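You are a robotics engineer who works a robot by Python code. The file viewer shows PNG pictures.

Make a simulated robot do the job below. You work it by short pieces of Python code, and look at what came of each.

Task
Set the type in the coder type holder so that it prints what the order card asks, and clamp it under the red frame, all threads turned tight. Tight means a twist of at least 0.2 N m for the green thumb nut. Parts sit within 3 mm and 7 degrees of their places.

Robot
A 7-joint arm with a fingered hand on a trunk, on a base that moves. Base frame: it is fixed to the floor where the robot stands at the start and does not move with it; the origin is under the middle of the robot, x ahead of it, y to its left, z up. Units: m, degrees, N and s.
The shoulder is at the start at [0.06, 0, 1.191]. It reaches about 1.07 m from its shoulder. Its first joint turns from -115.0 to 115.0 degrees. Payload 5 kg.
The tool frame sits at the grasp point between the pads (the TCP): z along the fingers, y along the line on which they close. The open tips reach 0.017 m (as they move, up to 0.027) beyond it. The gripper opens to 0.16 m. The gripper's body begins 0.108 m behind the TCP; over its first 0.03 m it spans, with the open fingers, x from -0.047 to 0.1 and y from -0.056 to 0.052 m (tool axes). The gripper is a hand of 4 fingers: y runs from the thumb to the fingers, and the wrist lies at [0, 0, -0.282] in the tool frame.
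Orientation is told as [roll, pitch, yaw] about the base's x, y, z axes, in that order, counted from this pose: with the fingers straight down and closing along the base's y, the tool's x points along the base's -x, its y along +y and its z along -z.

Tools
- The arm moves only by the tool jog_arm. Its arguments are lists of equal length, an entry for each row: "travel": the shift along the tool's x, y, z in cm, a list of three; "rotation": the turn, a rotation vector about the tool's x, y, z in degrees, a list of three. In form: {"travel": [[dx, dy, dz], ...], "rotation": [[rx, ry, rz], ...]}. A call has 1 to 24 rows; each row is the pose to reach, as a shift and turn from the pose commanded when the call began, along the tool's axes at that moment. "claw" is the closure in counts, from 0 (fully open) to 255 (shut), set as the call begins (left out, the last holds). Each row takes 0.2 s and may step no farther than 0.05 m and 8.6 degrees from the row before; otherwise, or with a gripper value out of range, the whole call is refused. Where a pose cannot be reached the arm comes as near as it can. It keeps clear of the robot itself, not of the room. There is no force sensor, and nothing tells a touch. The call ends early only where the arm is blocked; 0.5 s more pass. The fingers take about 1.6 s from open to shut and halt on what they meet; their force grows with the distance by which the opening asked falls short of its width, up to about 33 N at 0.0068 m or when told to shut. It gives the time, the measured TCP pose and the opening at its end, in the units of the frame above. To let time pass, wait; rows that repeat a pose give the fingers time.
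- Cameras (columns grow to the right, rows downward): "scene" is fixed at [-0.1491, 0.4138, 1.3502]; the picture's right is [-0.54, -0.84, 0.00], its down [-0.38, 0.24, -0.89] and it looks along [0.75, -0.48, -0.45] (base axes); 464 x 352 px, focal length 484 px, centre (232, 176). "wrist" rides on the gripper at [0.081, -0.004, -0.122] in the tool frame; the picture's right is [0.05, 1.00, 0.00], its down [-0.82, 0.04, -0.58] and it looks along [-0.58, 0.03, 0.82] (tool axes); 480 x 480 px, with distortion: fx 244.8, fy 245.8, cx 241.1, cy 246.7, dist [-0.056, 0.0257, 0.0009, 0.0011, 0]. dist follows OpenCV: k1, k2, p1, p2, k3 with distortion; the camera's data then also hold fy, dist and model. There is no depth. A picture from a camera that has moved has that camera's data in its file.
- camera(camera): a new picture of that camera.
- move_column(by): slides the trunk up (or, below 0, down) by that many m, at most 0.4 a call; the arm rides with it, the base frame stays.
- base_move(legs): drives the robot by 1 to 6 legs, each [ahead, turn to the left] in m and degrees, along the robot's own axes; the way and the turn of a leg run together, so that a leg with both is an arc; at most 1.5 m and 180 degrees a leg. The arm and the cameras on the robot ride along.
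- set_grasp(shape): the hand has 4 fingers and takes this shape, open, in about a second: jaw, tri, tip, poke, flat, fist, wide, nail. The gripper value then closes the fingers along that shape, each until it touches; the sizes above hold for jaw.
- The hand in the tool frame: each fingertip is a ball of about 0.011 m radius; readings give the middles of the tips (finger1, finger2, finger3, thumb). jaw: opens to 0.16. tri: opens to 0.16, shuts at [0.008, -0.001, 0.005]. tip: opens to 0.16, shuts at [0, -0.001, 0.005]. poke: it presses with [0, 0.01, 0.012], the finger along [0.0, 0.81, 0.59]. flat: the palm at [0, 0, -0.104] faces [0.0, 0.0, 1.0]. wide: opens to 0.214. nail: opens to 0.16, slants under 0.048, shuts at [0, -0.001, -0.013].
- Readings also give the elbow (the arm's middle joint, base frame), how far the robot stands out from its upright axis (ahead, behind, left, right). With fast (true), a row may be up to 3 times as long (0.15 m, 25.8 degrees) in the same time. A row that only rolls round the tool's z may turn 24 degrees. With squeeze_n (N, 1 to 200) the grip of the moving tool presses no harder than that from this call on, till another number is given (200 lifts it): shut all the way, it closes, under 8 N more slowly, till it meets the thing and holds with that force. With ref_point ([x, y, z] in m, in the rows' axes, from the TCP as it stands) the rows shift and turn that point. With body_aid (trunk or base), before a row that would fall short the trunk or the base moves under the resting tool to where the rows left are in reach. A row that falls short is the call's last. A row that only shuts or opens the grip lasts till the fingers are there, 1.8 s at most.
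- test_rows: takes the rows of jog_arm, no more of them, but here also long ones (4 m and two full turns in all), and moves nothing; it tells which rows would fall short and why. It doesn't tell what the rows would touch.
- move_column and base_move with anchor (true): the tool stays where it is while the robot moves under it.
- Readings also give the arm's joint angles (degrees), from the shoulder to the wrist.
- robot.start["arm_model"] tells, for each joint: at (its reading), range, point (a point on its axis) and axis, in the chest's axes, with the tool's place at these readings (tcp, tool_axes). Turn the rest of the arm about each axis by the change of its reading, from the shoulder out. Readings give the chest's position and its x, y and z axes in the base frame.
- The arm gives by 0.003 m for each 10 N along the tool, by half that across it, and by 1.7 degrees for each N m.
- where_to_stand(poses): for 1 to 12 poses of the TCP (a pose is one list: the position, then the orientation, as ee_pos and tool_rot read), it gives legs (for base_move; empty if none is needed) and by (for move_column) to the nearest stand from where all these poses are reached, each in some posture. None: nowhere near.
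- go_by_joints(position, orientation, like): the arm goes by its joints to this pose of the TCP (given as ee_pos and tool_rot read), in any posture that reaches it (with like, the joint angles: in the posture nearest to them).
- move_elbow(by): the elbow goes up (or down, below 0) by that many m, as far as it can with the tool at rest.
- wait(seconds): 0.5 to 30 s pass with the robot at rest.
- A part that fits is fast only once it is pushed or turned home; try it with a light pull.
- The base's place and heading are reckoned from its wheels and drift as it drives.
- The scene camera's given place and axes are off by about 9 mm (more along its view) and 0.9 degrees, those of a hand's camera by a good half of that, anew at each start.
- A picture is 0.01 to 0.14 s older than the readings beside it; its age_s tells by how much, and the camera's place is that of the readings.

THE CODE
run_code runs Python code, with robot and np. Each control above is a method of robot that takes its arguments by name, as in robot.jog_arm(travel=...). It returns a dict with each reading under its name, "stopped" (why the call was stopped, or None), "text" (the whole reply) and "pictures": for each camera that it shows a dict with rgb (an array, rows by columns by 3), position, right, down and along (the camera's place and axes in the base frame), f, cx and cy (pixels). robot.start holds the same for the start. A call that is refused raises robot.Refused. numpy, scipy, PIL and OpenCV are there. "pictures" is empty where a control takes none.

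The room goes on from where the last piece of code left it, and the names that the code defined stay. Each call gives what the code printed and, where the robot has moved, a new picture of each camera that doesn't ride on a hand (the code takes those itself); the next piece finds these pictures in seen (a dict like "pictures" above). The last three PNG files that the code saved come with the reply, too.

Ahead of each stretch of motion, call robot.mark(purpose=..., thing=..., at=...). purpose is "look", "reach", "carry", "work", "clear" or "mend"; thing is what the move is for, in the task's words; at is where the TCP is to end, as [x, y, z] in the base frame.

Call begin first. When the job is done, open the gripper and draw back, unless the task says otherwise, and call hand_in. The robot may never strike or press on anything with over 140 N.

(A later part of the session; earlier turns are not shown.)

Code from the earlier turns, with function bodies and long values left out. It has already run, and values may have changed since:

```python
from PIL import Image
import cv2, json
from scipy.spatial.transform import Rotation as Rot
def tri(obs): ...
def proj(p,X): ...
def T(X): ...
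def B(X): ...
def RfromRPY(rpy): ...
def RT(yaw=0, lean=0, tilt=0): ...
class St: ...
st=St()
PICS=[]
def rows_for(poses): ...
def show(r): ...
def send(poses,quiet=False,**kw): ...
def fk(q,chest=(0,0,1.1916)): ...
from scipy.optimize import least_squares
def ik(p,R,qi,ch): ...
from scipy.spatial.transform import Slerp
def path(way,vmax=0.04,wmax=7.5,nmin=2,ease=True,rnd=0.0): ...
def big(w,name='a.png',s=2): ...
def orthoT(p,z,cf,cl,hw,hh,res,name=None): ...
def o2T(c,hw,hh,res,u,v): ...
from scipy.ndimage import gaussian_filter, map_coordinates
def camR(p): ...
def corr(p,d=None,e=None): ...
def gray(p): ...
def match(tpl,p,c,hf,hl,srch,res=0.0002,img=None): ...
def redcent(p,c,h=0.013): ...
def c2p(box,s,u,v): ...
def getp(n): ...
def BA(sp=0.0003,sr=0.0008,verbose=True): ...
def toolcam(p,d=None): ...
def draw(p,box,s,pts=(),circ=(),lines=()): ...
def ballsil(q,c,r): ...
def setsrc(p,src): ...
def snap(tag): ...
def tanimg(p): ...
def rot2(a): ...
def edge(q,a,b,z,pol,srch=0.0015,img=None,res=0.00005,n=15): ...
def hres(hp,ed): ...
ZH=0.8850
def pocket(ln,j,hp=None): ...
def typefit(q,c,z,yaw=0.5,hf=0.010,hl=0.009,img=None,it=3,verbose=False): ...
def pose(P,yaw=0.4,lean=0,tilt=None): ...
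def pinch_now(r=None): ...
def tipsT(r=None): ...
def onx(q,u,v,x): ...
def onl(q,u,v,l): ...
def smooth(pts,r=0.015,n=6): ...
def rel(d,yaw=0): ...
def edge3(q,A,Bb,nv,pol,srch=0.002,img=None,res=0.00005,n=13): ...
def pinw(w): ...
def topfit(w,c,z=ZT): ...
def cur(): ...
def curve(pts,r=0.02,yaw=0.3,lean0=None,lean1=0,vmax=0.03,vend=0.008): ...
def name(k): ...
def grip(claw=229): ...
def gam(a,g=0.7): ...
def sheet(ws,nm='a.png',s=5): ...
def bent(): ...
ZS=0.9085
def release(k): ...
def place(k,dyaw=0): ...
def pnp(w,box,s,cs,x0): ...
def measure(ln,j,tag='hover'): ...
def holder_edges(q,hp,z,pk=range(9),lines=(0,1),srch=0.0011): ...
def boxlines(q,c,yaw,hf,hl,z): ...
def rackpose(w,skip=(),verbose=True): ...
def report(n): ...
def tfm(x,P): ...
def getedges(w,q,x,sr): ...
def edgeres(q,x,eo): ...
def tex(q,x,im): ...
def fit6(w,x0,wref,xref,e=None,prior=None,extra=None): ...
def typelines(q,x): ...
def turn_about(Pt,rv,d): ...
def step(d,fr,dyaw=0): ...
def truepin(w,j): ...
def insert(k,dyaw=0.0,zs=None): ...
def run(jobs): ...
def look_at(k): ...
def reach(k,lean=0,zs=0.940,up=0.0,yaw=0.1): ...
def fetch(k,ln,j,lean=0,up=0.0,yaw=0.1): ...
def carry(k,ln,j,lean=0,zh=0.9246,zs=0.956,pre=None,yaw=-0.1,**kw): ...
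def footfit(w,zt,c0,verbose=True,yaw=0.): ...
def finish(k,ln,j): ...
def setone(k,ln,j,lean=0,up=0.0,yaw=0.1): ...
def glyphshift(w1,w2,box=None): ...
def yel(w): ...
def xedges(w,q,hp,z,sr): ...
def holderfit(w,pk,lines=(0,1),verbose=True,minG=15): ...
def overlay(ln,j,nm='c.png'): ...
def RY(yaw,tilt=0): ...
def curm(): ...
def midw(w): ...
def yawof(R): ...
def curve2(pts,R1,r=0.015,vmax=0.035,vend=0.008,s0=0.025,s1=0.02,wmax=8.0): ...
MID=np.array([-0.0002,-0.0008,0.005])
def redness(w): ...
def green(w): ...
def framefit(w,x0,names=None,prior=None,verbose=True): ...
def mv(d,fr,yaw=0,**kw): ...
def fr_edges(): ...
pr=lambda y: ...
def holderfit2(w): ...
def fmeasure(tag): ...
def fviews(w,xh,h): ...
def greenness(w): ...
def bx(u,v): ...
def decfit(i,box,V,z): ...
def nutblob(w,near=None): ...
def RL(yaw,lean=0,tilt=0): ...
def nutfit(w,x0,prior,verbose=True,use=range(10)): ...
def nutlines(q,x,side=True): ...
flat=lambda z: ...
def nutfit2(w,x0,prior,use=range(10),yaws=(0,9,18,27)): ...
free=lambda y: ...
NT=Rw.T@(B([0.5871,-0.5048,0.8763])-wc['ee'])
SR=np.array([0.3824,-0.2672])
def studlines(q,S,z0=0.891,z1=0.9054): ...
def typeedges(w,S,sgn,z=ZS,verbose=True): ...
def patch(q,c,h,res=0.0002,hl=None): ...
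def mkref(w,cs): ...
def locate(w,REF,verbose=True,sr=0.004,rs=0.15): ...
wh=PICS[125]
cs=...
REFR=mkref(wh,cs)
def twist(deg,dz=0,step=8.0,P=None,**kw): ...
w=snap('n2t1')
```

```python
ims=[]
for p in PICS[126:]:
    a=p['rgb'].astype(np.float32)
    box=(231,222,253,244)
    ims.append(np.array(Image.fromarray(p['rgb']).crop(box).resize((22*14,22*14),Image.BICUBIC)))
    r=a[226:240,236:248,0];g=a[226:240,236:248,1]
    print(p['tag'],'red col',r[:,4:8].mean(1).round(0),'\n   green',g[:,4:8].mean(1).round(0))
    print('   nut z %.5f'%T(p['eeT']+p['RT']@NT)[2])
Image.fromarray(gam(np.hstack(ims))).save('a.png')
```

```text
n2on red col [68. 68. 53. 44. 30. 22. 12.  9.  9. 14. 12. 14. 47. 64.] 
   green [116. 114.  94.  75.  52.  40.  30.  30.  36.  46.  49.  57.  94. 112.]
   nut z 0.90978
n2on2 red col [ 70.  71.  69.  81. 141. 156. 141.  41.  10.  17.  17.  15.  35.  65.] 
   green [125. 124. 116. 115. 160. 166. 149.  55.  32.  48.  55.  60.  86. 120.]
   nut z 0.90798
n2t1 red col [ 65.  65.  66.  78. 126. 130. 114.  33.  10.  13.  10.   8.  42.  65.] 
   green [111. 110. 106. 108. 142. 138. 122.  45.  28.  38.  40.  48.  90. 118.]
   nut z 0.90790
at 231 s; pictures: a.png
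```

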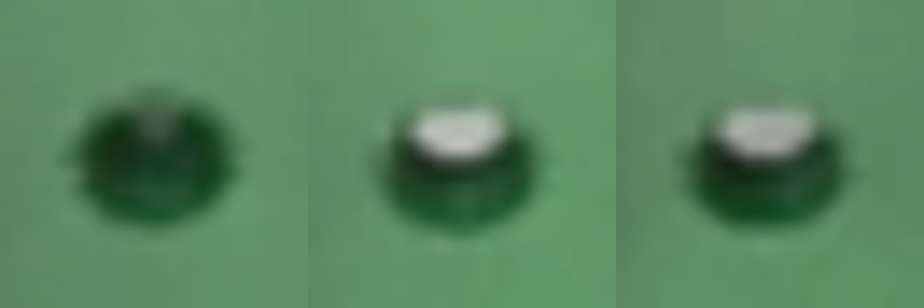

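```python
SC=T(st.p+st.R@NT)[:2].copy();print('stud in commanded coords',SC)
FT=np.array([-0.0003,0.0322,0.0064])
Rc=RL(4,6,1.5)
def fpose(S,ang,rho,z,R): 
    return (B([S[0]+rho*np.cos(np.radians(ang)),S[1]+rho*np.sin(np.radians(ang)),z])-R@FT,R)
f0=T(st.p+st.R@FT);f1=np.r_[SC+0.0195*np.array([np.cos(np.radians(0)),0]),0.909+0.0105]
sl=Slerp([0,1],Rot.from_matrix(np.array([st.R,Rc])))
P=[(st.p,st.R)]
for a,b in ((0.15,0.45),(0.5,0.85),(0.85,1),(1,1)):
    R=sl(a).as_matrix();f=np.r_[f0[:2]+(f1-f0)[:2]*a,f0[2]+(f1-f0)[2]*b];P.append((B(f)-R@FT,R))
r=send(P,claw=181)
print(r['gripper_width'],r['fingertips'])
w=snap('n2rel'); locate(w,REFR)
def nutstate(w,S,z0,verbose=True):
    pr=lambda y:np.r_[y[3:5]/0.3,(y[:2]-S)/0.00015,(y[2]-z0)/0.01]
    x=nutfit2(w,[S[0],S[1],z0,0,0,0],pr);return x
SRT=np.array([0.3825,-0.2680])
x=nutstate(w,SRT,0.908)
Image.fromarray(gam(draw(w,(170,130,330,290),6,lines=nutlines(corr(w),x,False)))).save('b.png')
```

```text
stud in commanded coords [ 0.3827 -0.2671]
t 233.4 T [ 0.3681 -0.2684  0.9244] cmd [ 0.3699 -0.2684  0.925 ] rot [1.6, -5.9, -53.0] w 0.0467 stop None
0.0467 [[0.0301, 0.1221, -0.0119], [0.0, 0.0341, 0.006], [-0.0303, 0.1248, -0.015], [0.0005, -0.0366, 0.0046]]
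n2rel 13 rms px 0.05 true MID [ 0.3693 -0.2693  0.9198] cmd [ 0.3692 -0.2692  0.92  ] drot [-0.07 -0.01  0.13]
nut [ 0.3824 -0.268   0.9086  0.0429 -0.0067 30.7224] 343
at 233 s; pictures: scene, b.png
```

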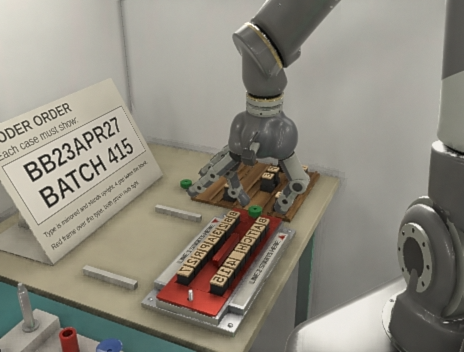

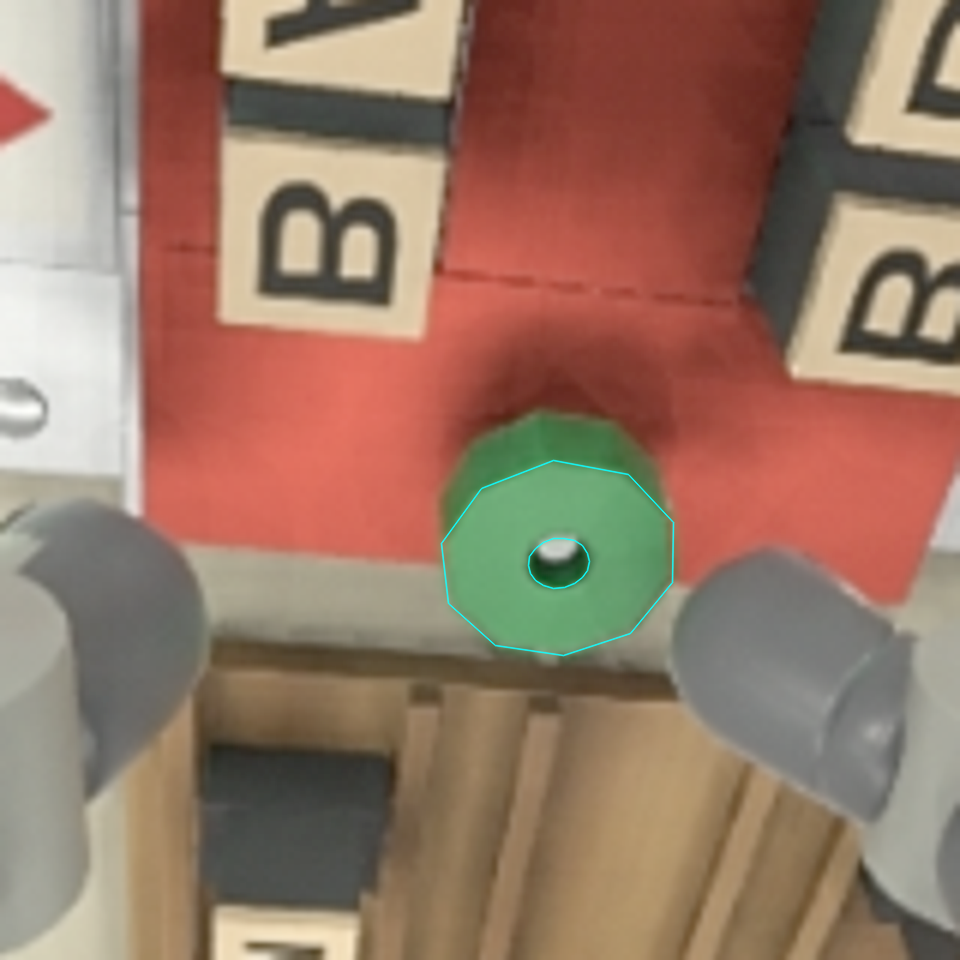

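```python
FT=np.array([0.0,0.034,0.006])
SCR=np.array([0.3826,-0.2676])
def orbit(S,a0,deg,z0,z1,rho=0.0166,n=None,pre=(),R=None,**kw):
    R=st.R if R is None else R
    n=n or int(round(abs(deg)/16.4))
    P=list(pre)+[fpose(S,a0+deg*(i+1)/n,rho,z0+(z1-z0)*(i+1)/n,R) for i in range(n)]
    return send(P,**kw)
print(T(st.p+st.R@FT))
z0=0.9089+0.0057
orbit(SCR,0,-360,z0,z0-0.001,pre=[fpose(SCR,0,0.0185,z0+0.002,Rc),fpose(SCR,0,0.0168,z0+0.0003,Rc)],n=22)
print(st.last['fingertips'])
w=snap('n2o1'); locate(w,REFR)
x=nutstate(w,SRT,0.907)
Image.fromarray(gam(draw(w,(170,130,330,290),6,lines=nutlines(corr(w),x,False)))).save('b.png')
```

```text
[ 0.404  -0.2666  0.9199]
t 238.7 T [ 0.3642 -0.2694  0.919 ] cmd [ 0.3651 -0.2694  0.9187] rot [1.4, -5.8, -52.9] w 0.0472 stop None
[[0.0301, 0.1221, -0.0119], [0.0, 0.0349, 0.0057], [-0.0303, 0.1248, -0.015], [0.0005, -0.0366, 0.0046]]
n2o1 13 rms px 0.05 true MID [ 0.3648 -0.2712  0.914 ] cmd [ 0.3645 -0.2701  0.9137] drot [-0.1  -0.02  0.18]
nut [ 0.3825 -0.268   0.9082 -0.0303  0.0094  8.3064] 277
at 239 s; pictures: scene, b.png
```

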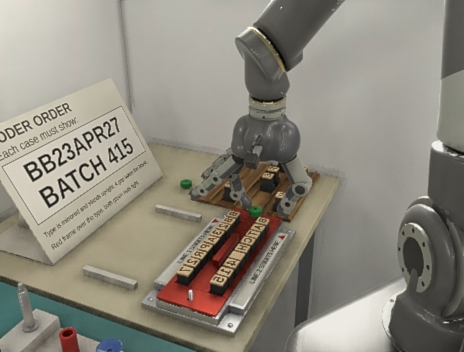

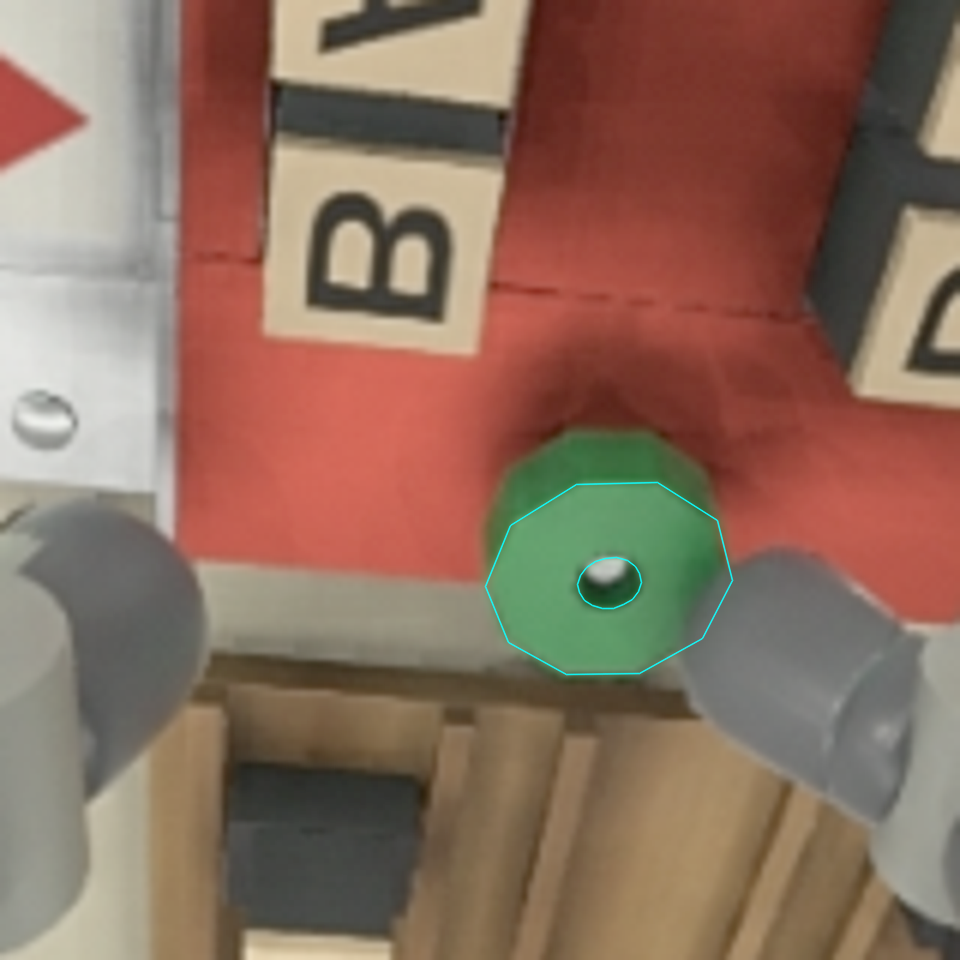

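```python
def nstate(tag,REF,S,z0,show=True):
    w=snap(tag); locate(w,REF,False)
    pr=lambda y:np.r_[y[3:5]/0.3,(y[:2]-S)/0.00015,(y[2]-z0)/0.01]
    import io,contextlib
    with contextlib.redirect_stdout(io.StringIO()): x=nutfit2(w,[S[0],S[1],z0,0,0,0],pr)
    ft=T(w['eeT']+w['RT']@w['tips'][1]);fc=T(st.p+st.R@FT);d=ft[:2]-S
    w['nut']=x
    if show: print(tag,'nut z %.4f ang %.1f'%(x[2],x[5]%36),'| tip rho %.4f ang %.1f above %.4f'%(np.hypot(*d),np.degrees(np.arctan2(d[1],d[0])),ft[2]-x[2]),'| give mm',((ft-fc)*1000).round(1),'tip',w['tips'][1])
    return w,x
zc=z0-0.0025;ang=0
for k in range(3):
    send([fpose(SCR,ang-7.5,0.0162,zc,Rc),fpose(SCR,ang-15,0.0162,zc,Rc)],quiet=True);ang-=15
    w,x=nstate('n2s%d'%k,REFR,SRT,0.908)
Image.fromarray(gam(draw(w,(170,130,330,290),6,lines=nutlines(corr(w),x,False)))).save('b.png')
```

```text
n2s0 nut z 0.9082 ang 28.5 | tip rho 0.0177 ang -13.9 above 0.0040 | give mm [ 1.5 -0.5  0.1] tip [0.0002 0.0344 0.0068]
n2s1 nut z 0.9083 ang 28.0 | tip rho 0.0175 ang -26.0 above 0.0052 | give mm [1.6 0.  1.4] tip [0.0004 0.0347 0.0054]
n2s2 nut z 0.9081 ang 17.5 | tip rho 0.0175 ang -42.1 above 0.0040 | give mm [ 1.4 -0.7 -0. ] tip [0.0002 0.0344 0.0069]
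at 241 s; pictures: scene, b.png
```

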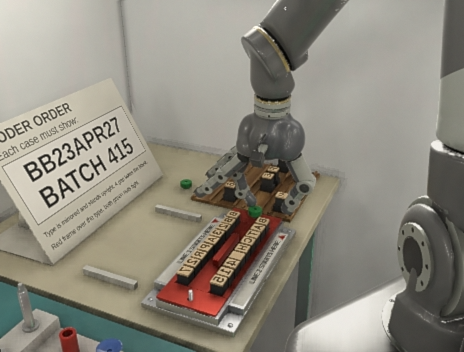

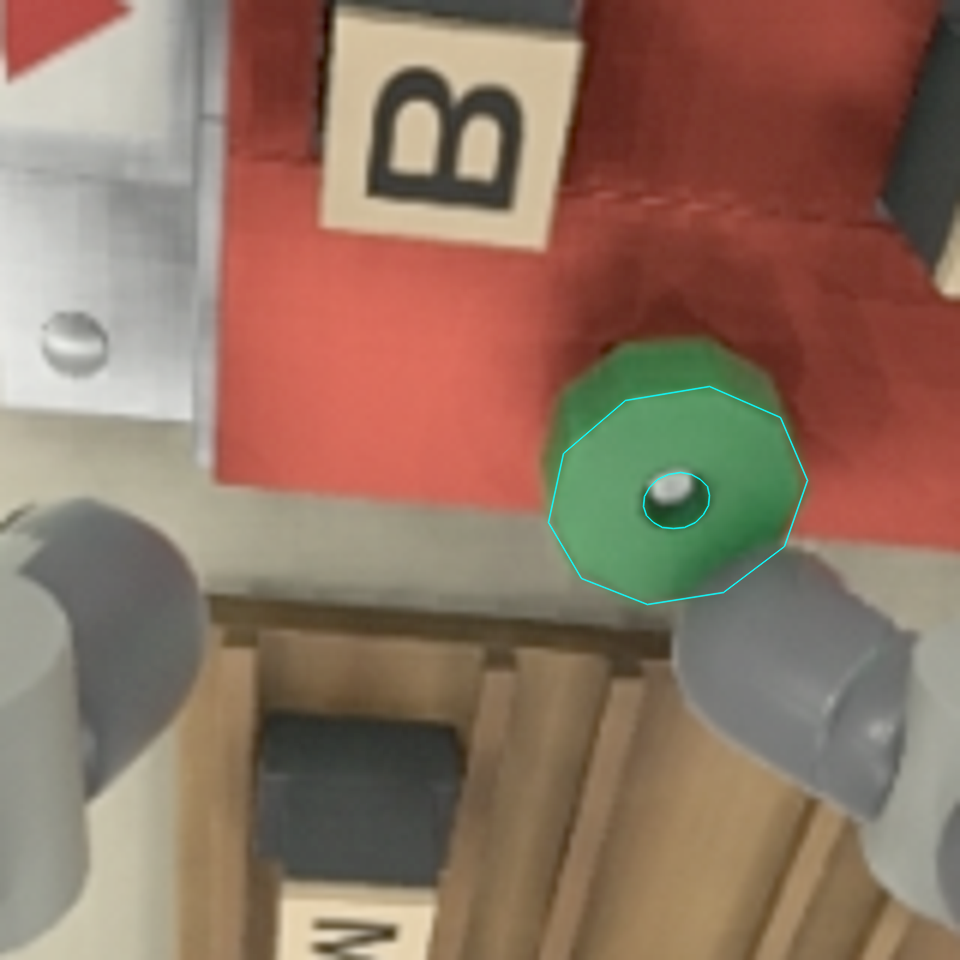

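```python
from scipy.spatial import ConvexHull
def nutsil(w,S,z0,verbose=True,free=False):
    q=corr(w);a=w['rgb'].astype(np.float32);g=greenness(w)
    c=proj(q,B([S[0],S[1],z0-0.004]))[0];gs=gaussian_filter(g,0.5)
    def hull(x):
        an=np.radians(np.arange(10)*36+x[3]);P=np.c_[x[0]+0.01293*np.cos(an),x[1]+0.01293*np.sin(an),0*an+x[2]]
        uv=proj(q,B(np.r_[P,P-[0,0,0.009]]));return ConvexHull(uv).equations
    # outline points: half-level crossing of greenness along rays
    pts=[]
    for t in np.radians(np.arange(0,360,3)):
        d=np.array([np.cos(t),np.sin(t)]);r=np.arange(11,36,0.1);P=c+r[:,None]*d
        pr=map_coordinates(gs,[P[:,1],P[:,0]],order=1);gr=np.gradient(pr,0.1)
        k=np.where(pr<8)[0]
        if not len(k) or k[0]<10: continue
        k=k[0];i=max(k-30,0)+np.argmin(gr[max(k-30,0):k+25]);
        if i+30>=len(r) or i<20: continue
        lv=(pr[i-20]+pr[i+20])/2;j=i-20+np.argmax(pr[i-20:i+21]<lv);rr=r[j-1]+0.1*(pr[j-1]-lv)/(pr[j-1]-pr[j]+1e-9)
        o=c+(rr+3)*d;col=a[int(round(o[1])),int(round(o[0]))]
        if col[2]>=col[0]-3 and col.max()<135: continue   # a grey finger beyond
        pts.append(c+rr*d)
    pts=np.array(pts);best=[]
    def f(y):
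        E=hull(y);return np.r_[((pts@E[:,:2].T+E[:,2]).max(1)-y[4])/0.15,(y[:2]-S)/(0.002 if free else 0.0001),(y[2]-z0)/0.01,y[4]/0.5]
    for a0 in (0,9,18,27):
        s=least_squares(f,[S[0],S[1],z0,a0,0],loss='cauchy',x_scale=[1e-3]*3+[3,0.3]);best.append((s.cost,s.x))
    best.sort(key=lambda b:b[0]);x=best[0][1];x[3]%=36
    if verbose: print(w['tag'],len(pts),'nut',x[:3].round(4),'ang %.1f off %.2f'%(x[3],x[4]),'costs',[(round(b[0]),round(b[1][3]%36)) for b in best])
    w['sil']=x;w['silpts']=pts;return x
ims=[]
for p in PICS[129:]:
    x=nutsil(p,SRT,0.908);c=proj(corr(p),B(x[:3]))[0].round().astype(int)
    ims.append(gam(draw(p,(c[0]-30,c[1]-34,c[0]+30,c[1]+26),5,lines=nutlines(corr(p),np.r_[x[:3],0,0,x[3]],True))))
    ims.append(gam(draw(p,(c[0]-30,c[1]-34,c[0]+30,c[1]+26),5)))
Image.fromarray(np.vstack([np.hstack(ims[0::2]),np.hstack(ims[1::2])])).save('a.png')
```

```text
n2rel 115 nut [ 0.3824 -0.268   0.9082] ang 33.7 off 0.24 costs [(60, 34), (60, 34), (60, 34), (60, 34)]
n2o1 105 nut [ 0.3824 -0.268   0.9078] ang 7.0 off 0.20 costs [(58, 7), (58, 7), (58, 7), (58, 7)]
n2s0 105 nut [ 0.3824 -0.268   0.9079] ang 33.5 off 0.17 costs [(58, 34), (58, 34), (58, 34), (58, 34)]
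n2s1 105 nut [ 0.3823 -0.268   0.9078] ang 30.5 off 0.19 costs [(61, 30), (61, 30), (61, 30), (114, 9)]
n2s2 104 nut [ 0.3824 -0.268   0.9076] ang 11.6 off 0.23 costs [(47, 12), (47, 12), (47, 12), (47, 12)]
at 241 s; pictures: a.png
```

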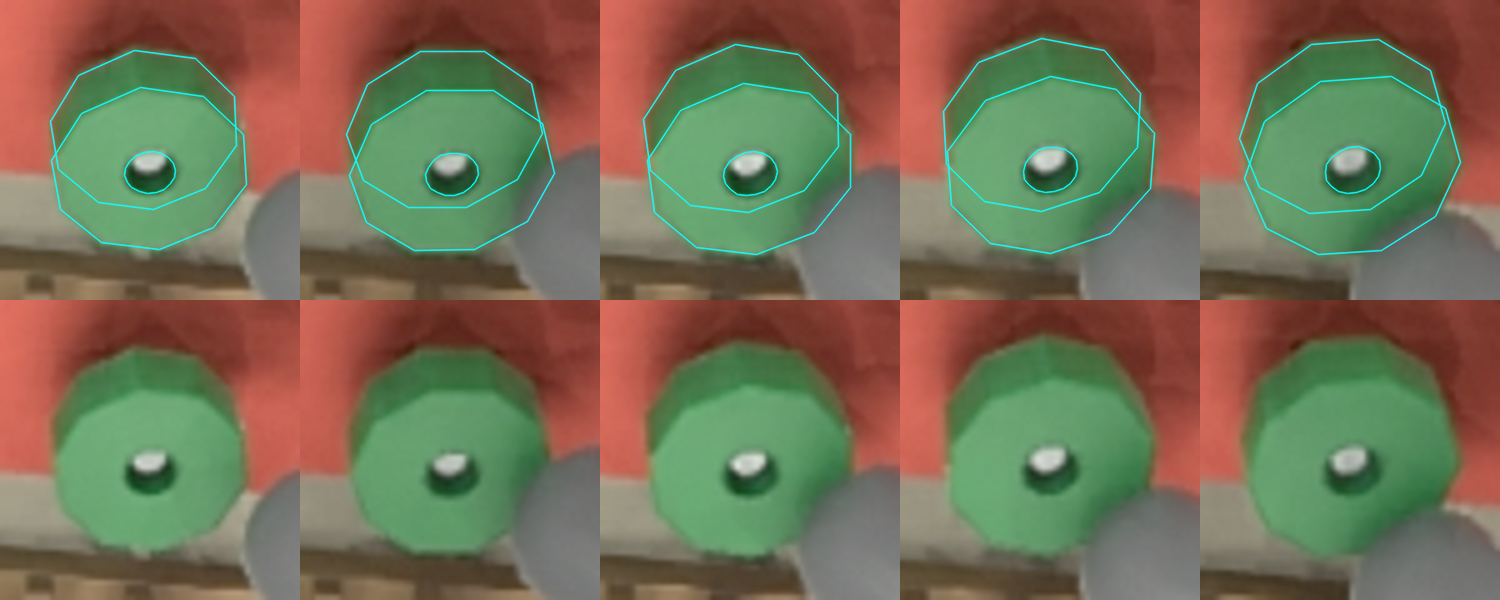

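```python
def nstate(tag,REF,S,z0,show=True):
    w=snap(tag); locate(w,REF,False);x=nutsil(w,S,z0,False)
    ft=T(w['eeT']+w['RT']@w['tips'][1]);fc=T(st.p+st.R@FT);d=ft[:2]-S
    hm=T(w['eeT']+w['RT']@FT)
    if show: print(tag,'nut z %.5f ang %.1f'%(x[2],x[3]),'| tip rho %.4f ang %.1f above %.4f'%(np.hypot(*d),np.degrees(np.arctan2(d[1],d[0])),ft[2]-x[2]),'| hand give mm',((hm-fc)*1000).round(1),'tip',w['tips'][1])
    return w,x
def shownut(w,name='b.png'):
    x=w['sil'];c=proj(corr(w),B(x[:3]))[0].round().astype(int);box=(c[0]-80,c[1]-90,c[0]+80,c[1]+70)
    Image.fromarray(gam(draw(w,box,5,lines=nutlines(corr(w),np.r_[x[:3],0,0,x[3]],False)[:1]))).save(name)
zc=z0-0.0037
for k in range(4):
    send([fpose(SCR,ang-7.5,0.0153,zc,Rc),fpose(SCR,ang-15,0.0153,zc,Rc)],quiet=True);ang-=15
    w,x=nstate('n2s%d'%(k+3),REFR,SRT,0.908)
shownut(w)
print(sorted(set((round(l[2]['gripper_width'],4)) for l in st.log if 0.01<l[2]['gripper_width']<0.024)))
```

```text
n2s3 nut z 0.90760 ang 34.4 | tip rho 0.0166 ang -55.9 above 0.0049 | hand give mm [ 1.7 -1.2  1.8] tip [0.0003 0.0338 0.0061]
n2s4 nut z 0.90755 ang 16.1 | tip rho 0.0166 ang -70.7 above 0.0051 | hand give mm [ 1.7 -1.6  1.9] tip [0.0003 0.0338 0.0061]
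n2s5 nut z 0.90728 ang 27.5 | tip rho 0.0183 ang -98.1 above 0.0055 | hand give mm [ 0.5 -2.9  1.3] tip [-0.0001  0.0308  0.0054]
n2s6 nut z 0.90725 ang 26.8 | tip rho 0.0178 ang -103.4 above 0.0046 | hand give mm [ 0.6 -3.5  2.2] tip [0.0008 0.0332 0.0071]
[0.0159, 0.016, 0.0162, 0.0163, 0.0164, 0.0165, 0.0166, 0.0167, 0.0168, 0.0171, 0.0176, 0.0178, 0.0179, 0.0181, 0.0182, 0.0183, 0.0187, 0.0188, 0.019, 0.0197, 0.0198, 0.0199, 0.0204, 0.0207]
at 244 s; pictures: scene, b.png
```

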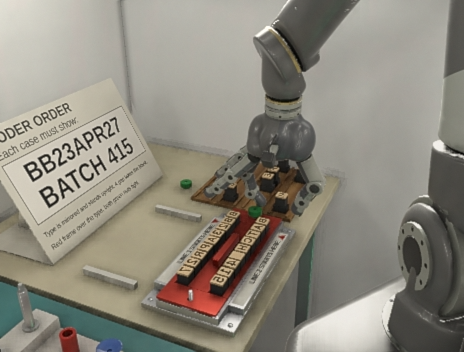

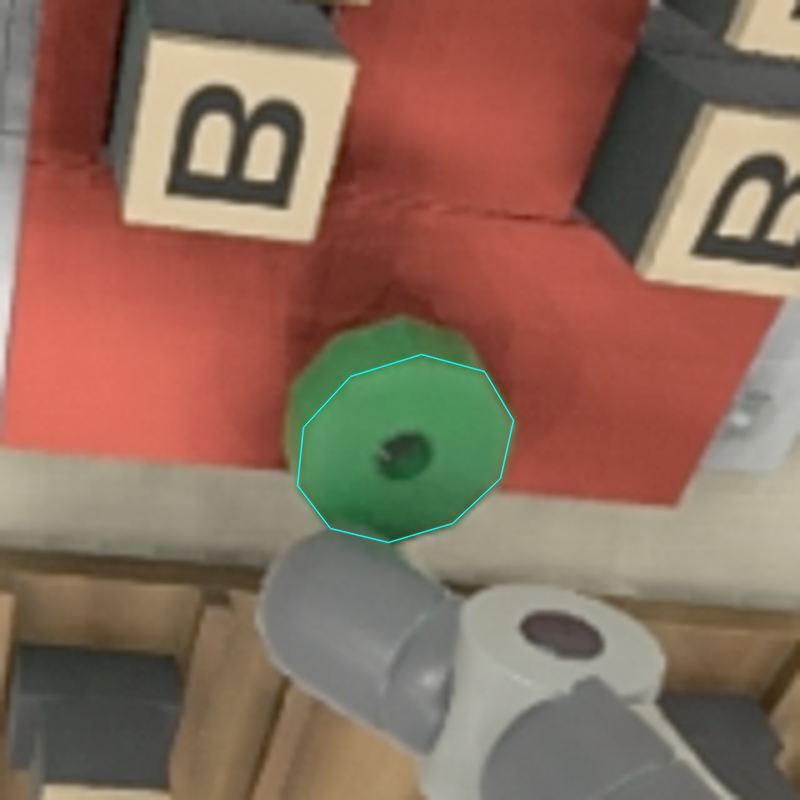

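```python
ims=[]
for p in PICS[-5:]:
    x=p['sil'];q=corr(p);c=proj(q,B(x[:3]))[0].round().astype(int)
    b=np.radians(np.arange(0,361,20));tipc=proj(q,B(np.c_[SRT[0]+0.002*np.cos(b),SRT[1]+0.002*np.sin(b),0*b+0.9054]))
    ims.append(gam(draw(p,(c[0]-30,c[1]-34,c[0]+30,c[1]+26),5,lines=nutlines(q,np.r_[x[:3],0,0,x[3]],True)+[tipc]),0.55))
    ims.append(gam(draw(p,(c[0]-30,c[1]-34,c[0]+30,c[1]+26),5),0.55))
    nutsil(p,SRT,0.908,free=True); nutsil(p,SRT,0.908,False)
Image.fromarray(np.vstack([np.hstack(ims[0::2]),np.hstack(ims[1::2])])).save('a.png')
big(PICS[-1],'b.png',2)
```

```text
n2s2 104 nut [ 0.3822 -0.2676  0.9084] ang 11.6 off 0.11 costs [(46, 12), (46, 12), (46, 12), (46, 12)]
n2s3 104 nut [ 0.3814 -0.2661  0.9109] ang 34.3 off -0.35 costs [(58, 34), (58, 34), (58, 34), (59, 32)]
n2s4 103 nut [ 0.3822 -0.2677  0.9082] ang 16.1 off 0.14 costs [(62, 16), (62, 16), (62, 16), (62, 16)]
n2s5 104 nut [ 0.382  -0.2674  0.9083] ang 27.5 off -0.04 costs [(67, 28), (67, 28), (67, 28), (67, 28)]
n2s6 105 nut [ 0.3822 -0.2677  0.9079] ang 26.8 off 0.06 costs [(43, 27), (43, 27), (43, 27), (43, 27)]
at 244 s; pictures: a.png, b.png
```

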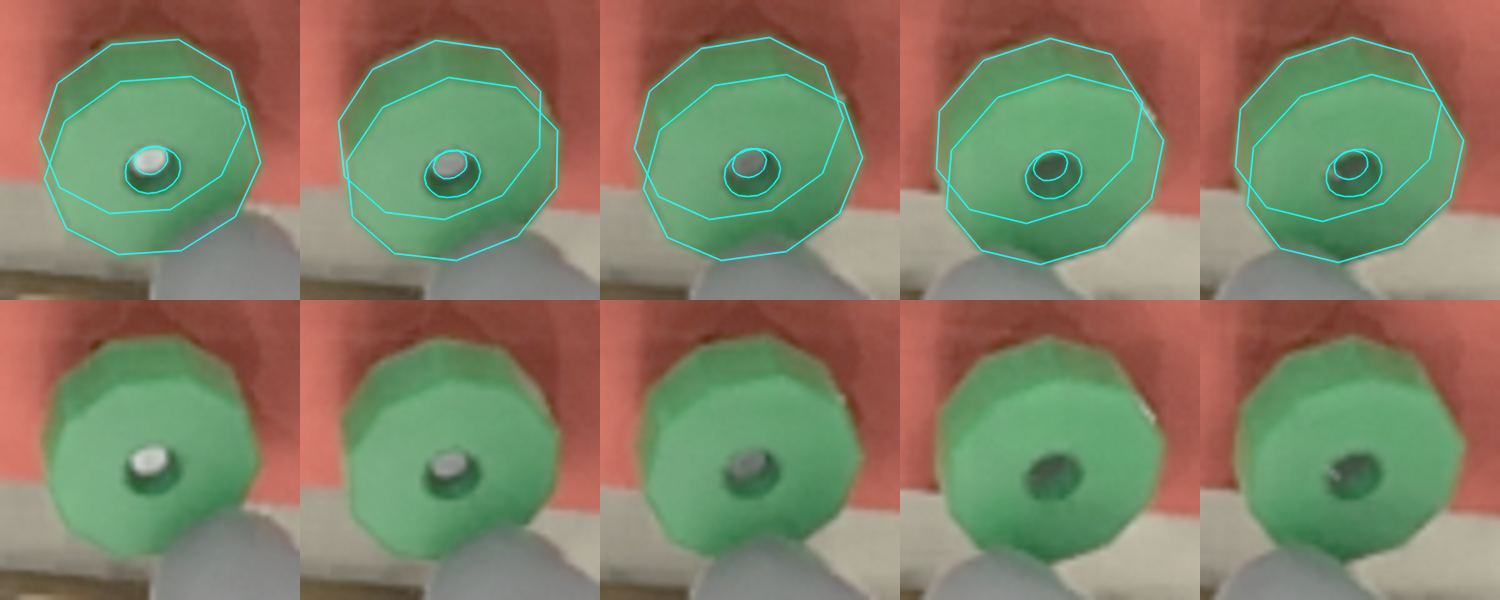

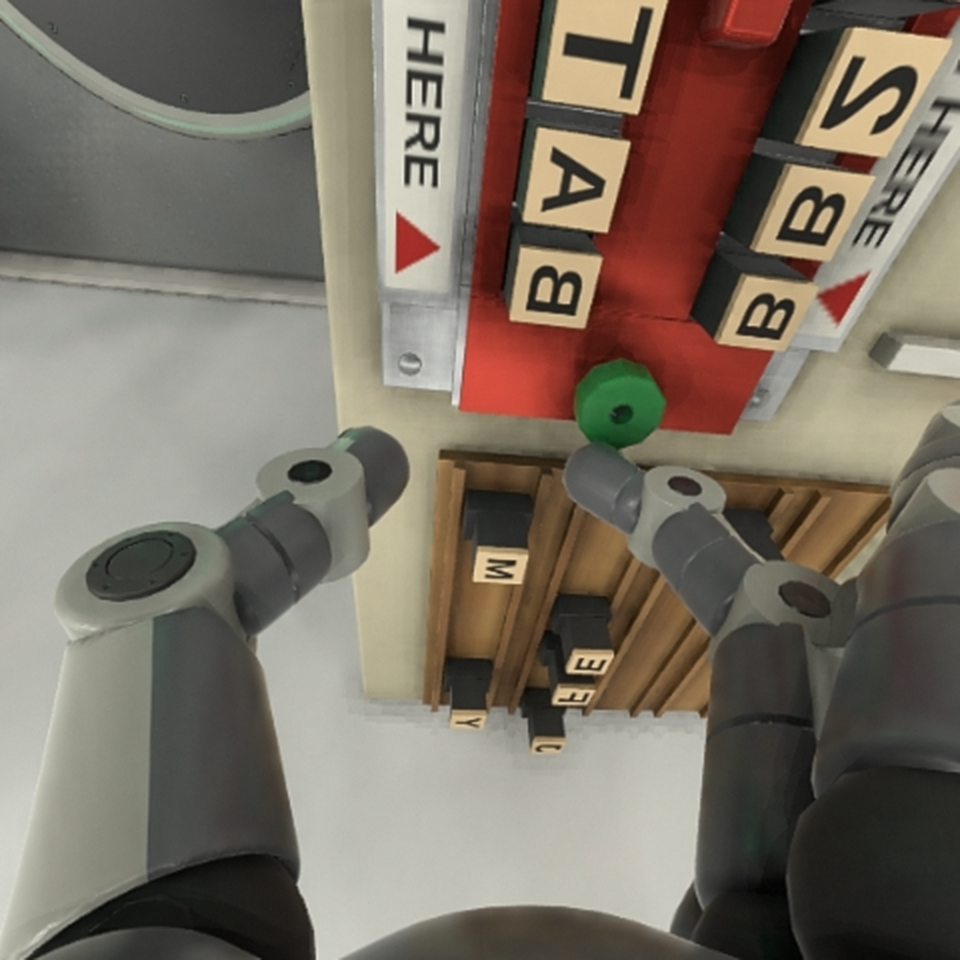

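```python
def opose(S,sgn,th,top,R,re=0.0046,a0=47,a1=68):
    s=max(0,sgn*np.sin(np.radians(th))+0.15)/1.15;s=min(1,s*1.5);al=np.radians(a0+(a1-a0)*s);r=re-0.0005*s
    return fpose(S,th,0.0126+r*np.cos(al),top+r*np.sin(al),R)
def spin(S,sgn,th0,deg,top0,top1,n=24,pre=(),**kw):
    P=list(pre)+[opose(S,sgn,th0+deg*(i+1)/n,top0+(top1-top0)*(i+1)/n,Rc,**kw) for i in range(n)]
    return send(P,quiet=True)
SCR=np.array([0.3821,-0.2672])
spin(SCR,1,ang,-360,0.9073,0.9058);ang=(ang-360)%360
w,x=nstate('n2o2',REFR,SRT,0.906);shownut(w)
```

```text
n2o2 nut z 0.90655 ang 35.6 | tip rho 0.0213 ang -127.0 above 0.0035 | hand give mm [-0.8 -1.5  0.3] tip [-0.0007  0.0264  0.0053]
at 250 s; pictures: scene, b.png
```

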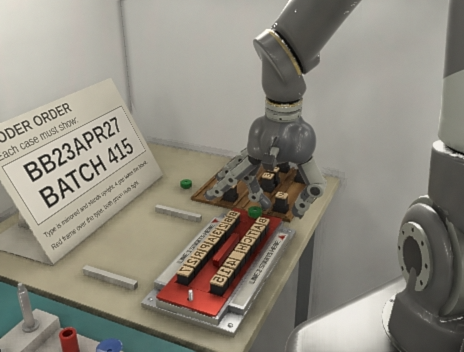

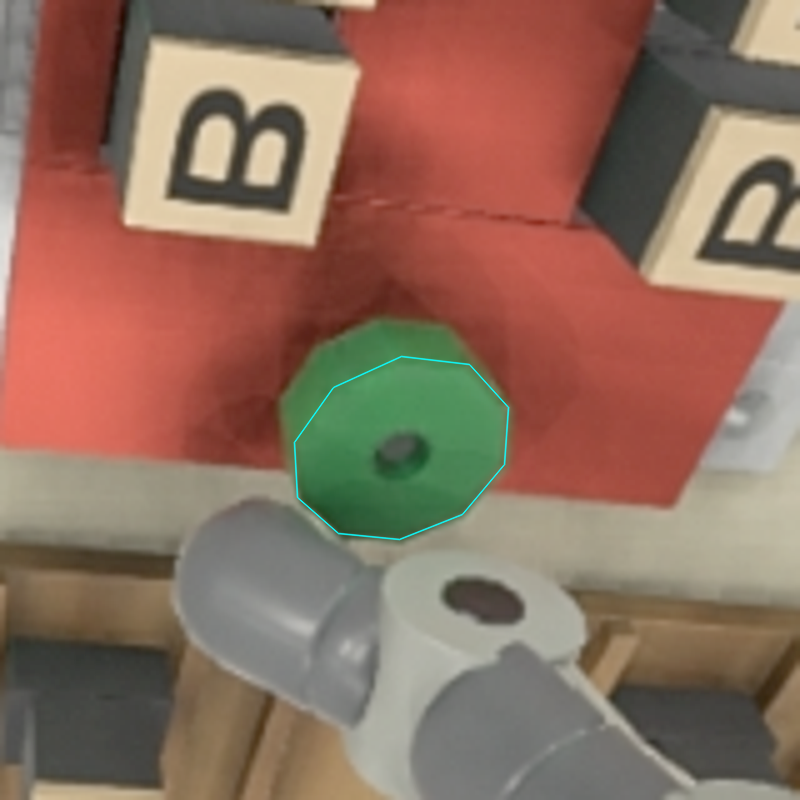

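```python
Rc=RL(0,6,1.5)
zc=0.9045
def xy(S,df,dl,z,R=None):
    R=Rc if R is None else R
    return (B([S[0]+df,S[1]+dl,z])-R@FT,R)
FT=np.array([0.0,0.0365,0.006])
P=[fpose(SCR,-97,0.026,0.910,RL(3,6,1.5)),fpose(SCR,-60,0.028,0.908,RL(2,6,1.5)),fpose(SCR,-20,0.028,0.906,RL(1,6,1.5)),xy(SCR,0.025,0.010,zc),xy(SCR,0.021,0.0105,zc)]
r=send(P,claw=170,squeeze_n=14)
print(r['gripper_width'],r['fingertips'])
w,x=nstate('n2r0',REFR,SRT,0.906);shownut(w)
```

```text
t 250.9 T [ 0.3647 -0.2563  0.9107] cmd [ 0.3665 -0.2561  0.9095] rot [1.5, -6.3, -56.6] w 0.0531 stop None
0.0531 [[0.0301, 0.1221, -0.0119], [0.0004, 0.0367, 0.0061], [-0.0297, 0.1246, -0.0155], [-0.0001, -0.0396, 0.004]]
n2r0 nut z 0.90690 ang 0.7 | tip rho 0.0233 ang 26.9 above -0.0014 | hand give mm [-0.  -1.2  1.2] tip [0.0004 0.0367 0.0061]
at 251 s; pictures: scene, b.png
```

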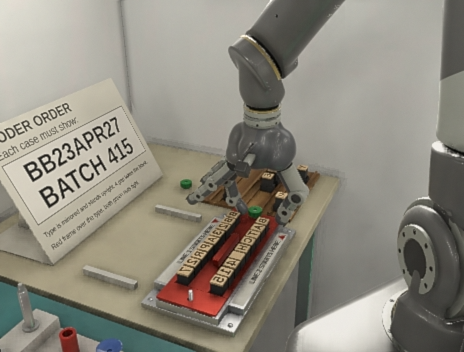

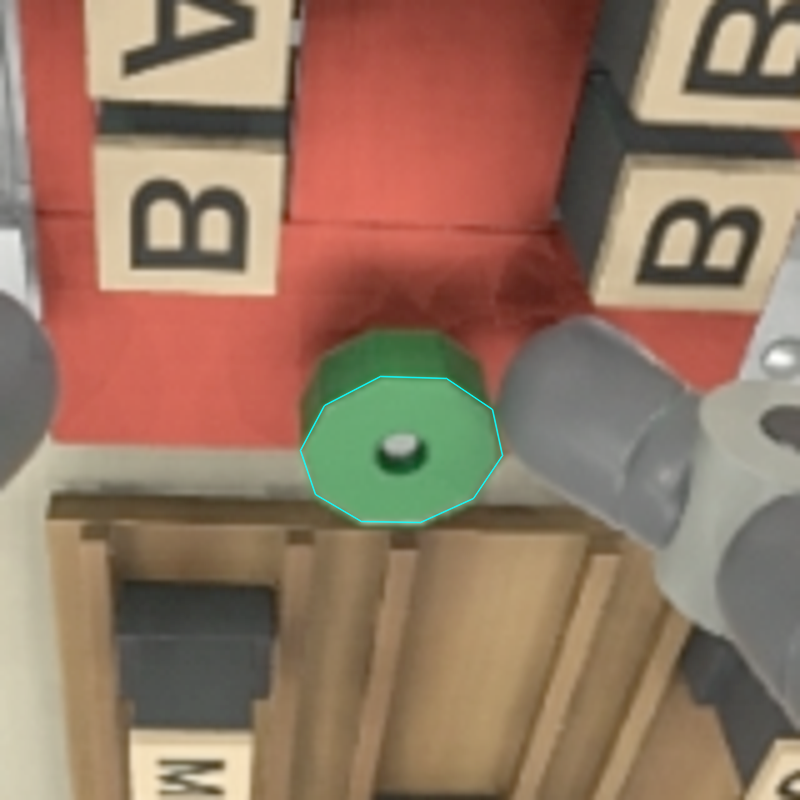

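```python
SCR=np.array([0.3823,-0.2669]);zc=0.9037;rho=0.0187
ang=33
send([fpose(SCR,31,0.0205,zc,Rc),fpose(SCR,30,rho,zc,Rc)],quiet=True);ang=30
w,x=nstate('n2r1',REFR,SRT,0.906)
for k in range(6):
    send([fpose(SCR,ang-10.5,rho,zc,Rc),fpose(SCR,ang-21,rho,zc,Rc)],quiet=True);ang-=21
    w,x=nstate('n2r%d'%(k+2),REFR,SRT,0.906)
shownut(w)
```

```text
n2r1 nut z 0.90693 ang 0.6 | tip rho 0.0217 ang 27.9 above -0.0023 | hand give mm [ 0.7 -0.1  0.8] tip [-0.0002  0.039   0.006 ]
n2r2 nut z 0.90682 ang 25.0 | tip rho 0.0208 ang 13.8 above -0.0042 | hand give mm [ 0.6  0.6 -0.3] tip [0.0004 0.0378 0.0068]
n2r3 nut z 0.90679 ang 35.5 | tip rho 0.0215 ang -9.5 above -0.0034 | hand give mm [ 1.8 -1.1  0.5] tip [0.0004 0.0378 0.0068]
n2r4 nut z 0.90664 ang 10.0 | tip rho 0.0203 ang -27.3 above -0.0031 | hand give mm [ 1.3 -0.5  0.6] tip [0.0004 0.0378 0.0068]
n2r5 nut z 0.90662 ang 31.8 | tip rho 0.0205 ang -49.9 above -0.0027 | hand give mm [ 2.4 -1.3  0.8] tip [-0.0003  0.0365  0.0067]
n2r6 nut z 0.90650 ang 2.8 | tip rho 0.0203 ang -71.3 above -0.0029 | hand give mm [ 1.9 -1.9  0.5] tip [-0.0003  0.0365  0.0067]
n2r7 nut z 0.90629 ang 23.6 | tip rho 0.0206 ang -104.2 above -0.0020 | hand give mm [ 0.9 -2.  -0.5] tip [-0.0006  0.0327  0.0049]
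at 257 s; pictures: scene, b.png
```

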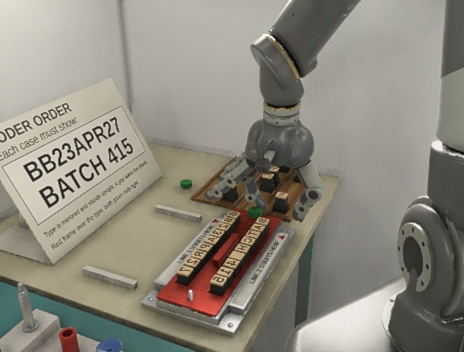

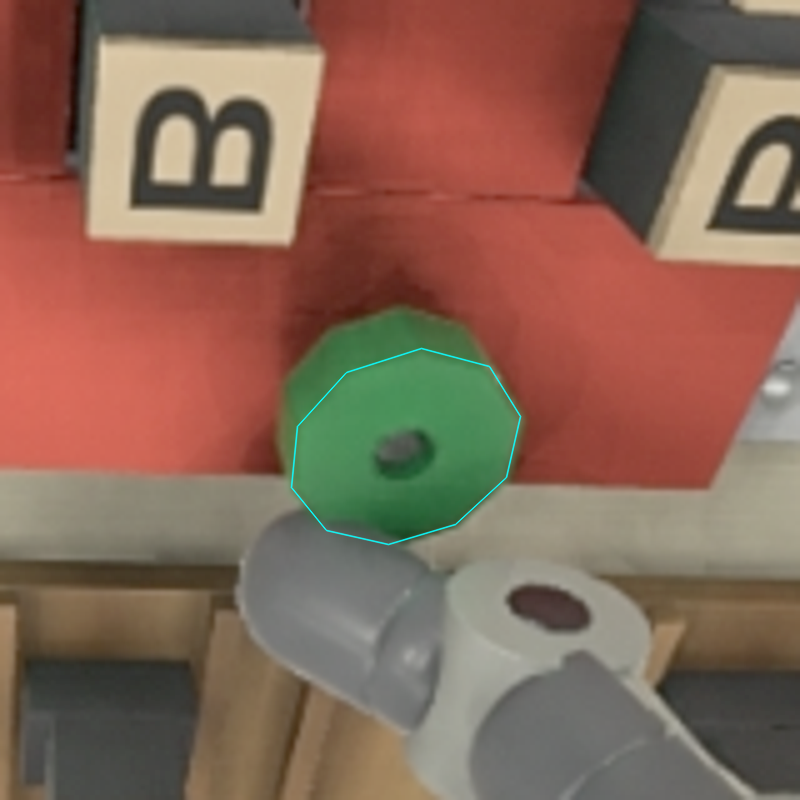

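```python
def stroke(S,zc,rho=0.0178,a0=33,a1=-97,n=6):
    P=[fpose(S,-90,0.026,zc,Rc),fpose(S,-53,0.028,zc,Rc),fpose(S,-14,0.028,zc,Rc),xy(S,0.0245,0.0115,zc),fpose(S,a0,rho+0.0007,zc,Rc)]
    return P+[fpose(S,a0+(a1-a0)*(i+1)/n,rho,zc,Rc) for i in range(n)]
top=0.9063
for k in range(2):
    zc=max(top-0.003,0.9022)
    send(stroke(SCR,zc)*2,quiet=True)
    w,x=nstate('n2k',REFR,SRT,top);top=x[2]
shownut(w)
```

```text
n2k nut z 0.90560 ang 12.8 | tip rho 0.0204 ang -99.7 above -0.0015 | hand give mm [ 0.3 -3.3  1.1] tip [-0.0002  0.0351  0.0063]
n2k nut z 0.90497 ang 6.9 | tip rho 0.0206 ang -94.0 above -0.0027 | hand give mm [ 1.5 -3.7  0. ] tip [-0.0003  0.0359  0.0064]
at 267 s; pictures: scene, b.png
```

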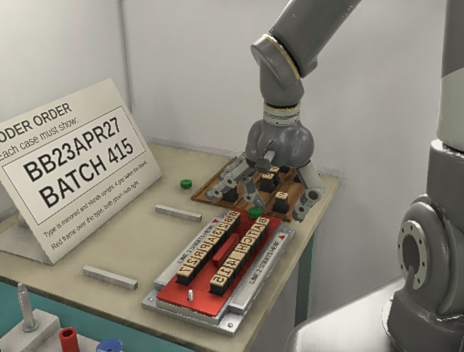

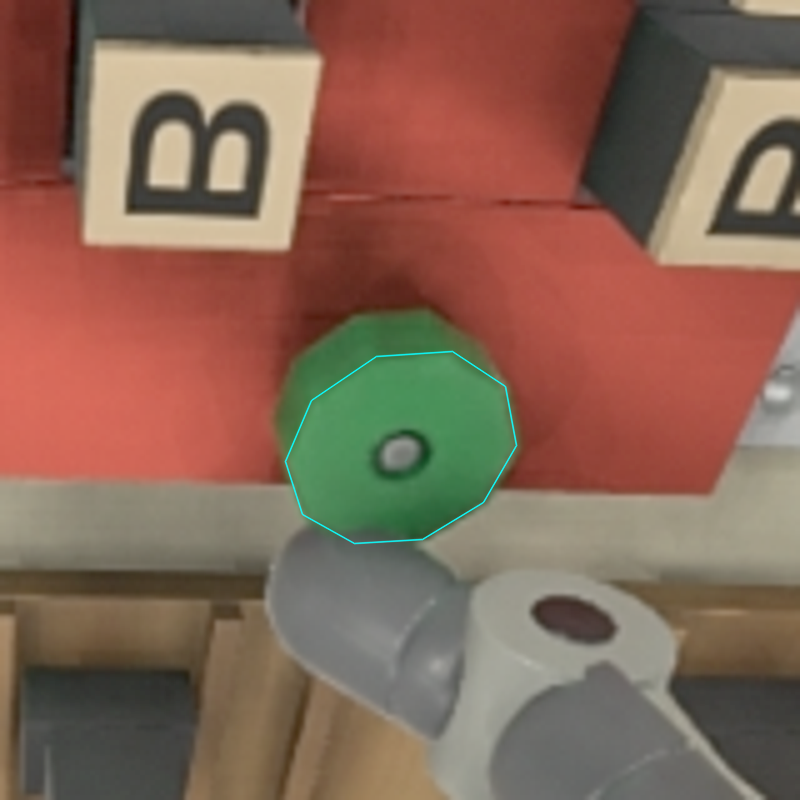

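```python
def stroke(S,zc,rho=0.0176,rho1=0.0186,a0=33,a1=-99,n=6):
    P=[fpose(S,-90,0.026,zc,Rc),fpose(S,-53,0.028,zc,Rc),fpose(S,-14,0.028,zc,Rc),xy(S,0.0245,0.0115,zc),fpose(S,a0,rho+0.0007,zc,Rc)]
    return P+[fpose(S,a0+(a1-a0)*(i+1)/n,rho+(rho1-rho)*((i+1)/n)**2,zc,Rc) for i in range(n)]
for k in range(6):
    zc=max(top-0.003,0.9020)
    r=send(stroke(SCR,zc)*2,quiet=True)
    w,x=nstate('n2k',REFR,SRT,top)
    d=top-x[2];top=x[2]
    if r['stopped'] or d<0.0003 or top<0.9013: break
shownut(w)
```

```text
n2k nut z 0.90442 ang 33.2 | tip rho 0.0197 ang -94.4 above -0.0016 | hand give mm [ 0.9 -2.9  0.5] tip [0.0005 0.0372 0.0056]
n2k nut z 0.90401 ang 11.0 | tip rho 0.0194 ang -91.2 above -0.0019 | hand give mm [ 1.5 -3.   0.4] tip [0.0009 0.0377 0.0062]
n2k nut z 0.90385 ang 5.1 | tip rho 0.0194 ang -89.3 above -0.0025 | hand give mm [ 2.1 -3.  -0.3] tip [0.0009 0.0377 0.0062]
at 282 s; pictures: scene, b.png
```

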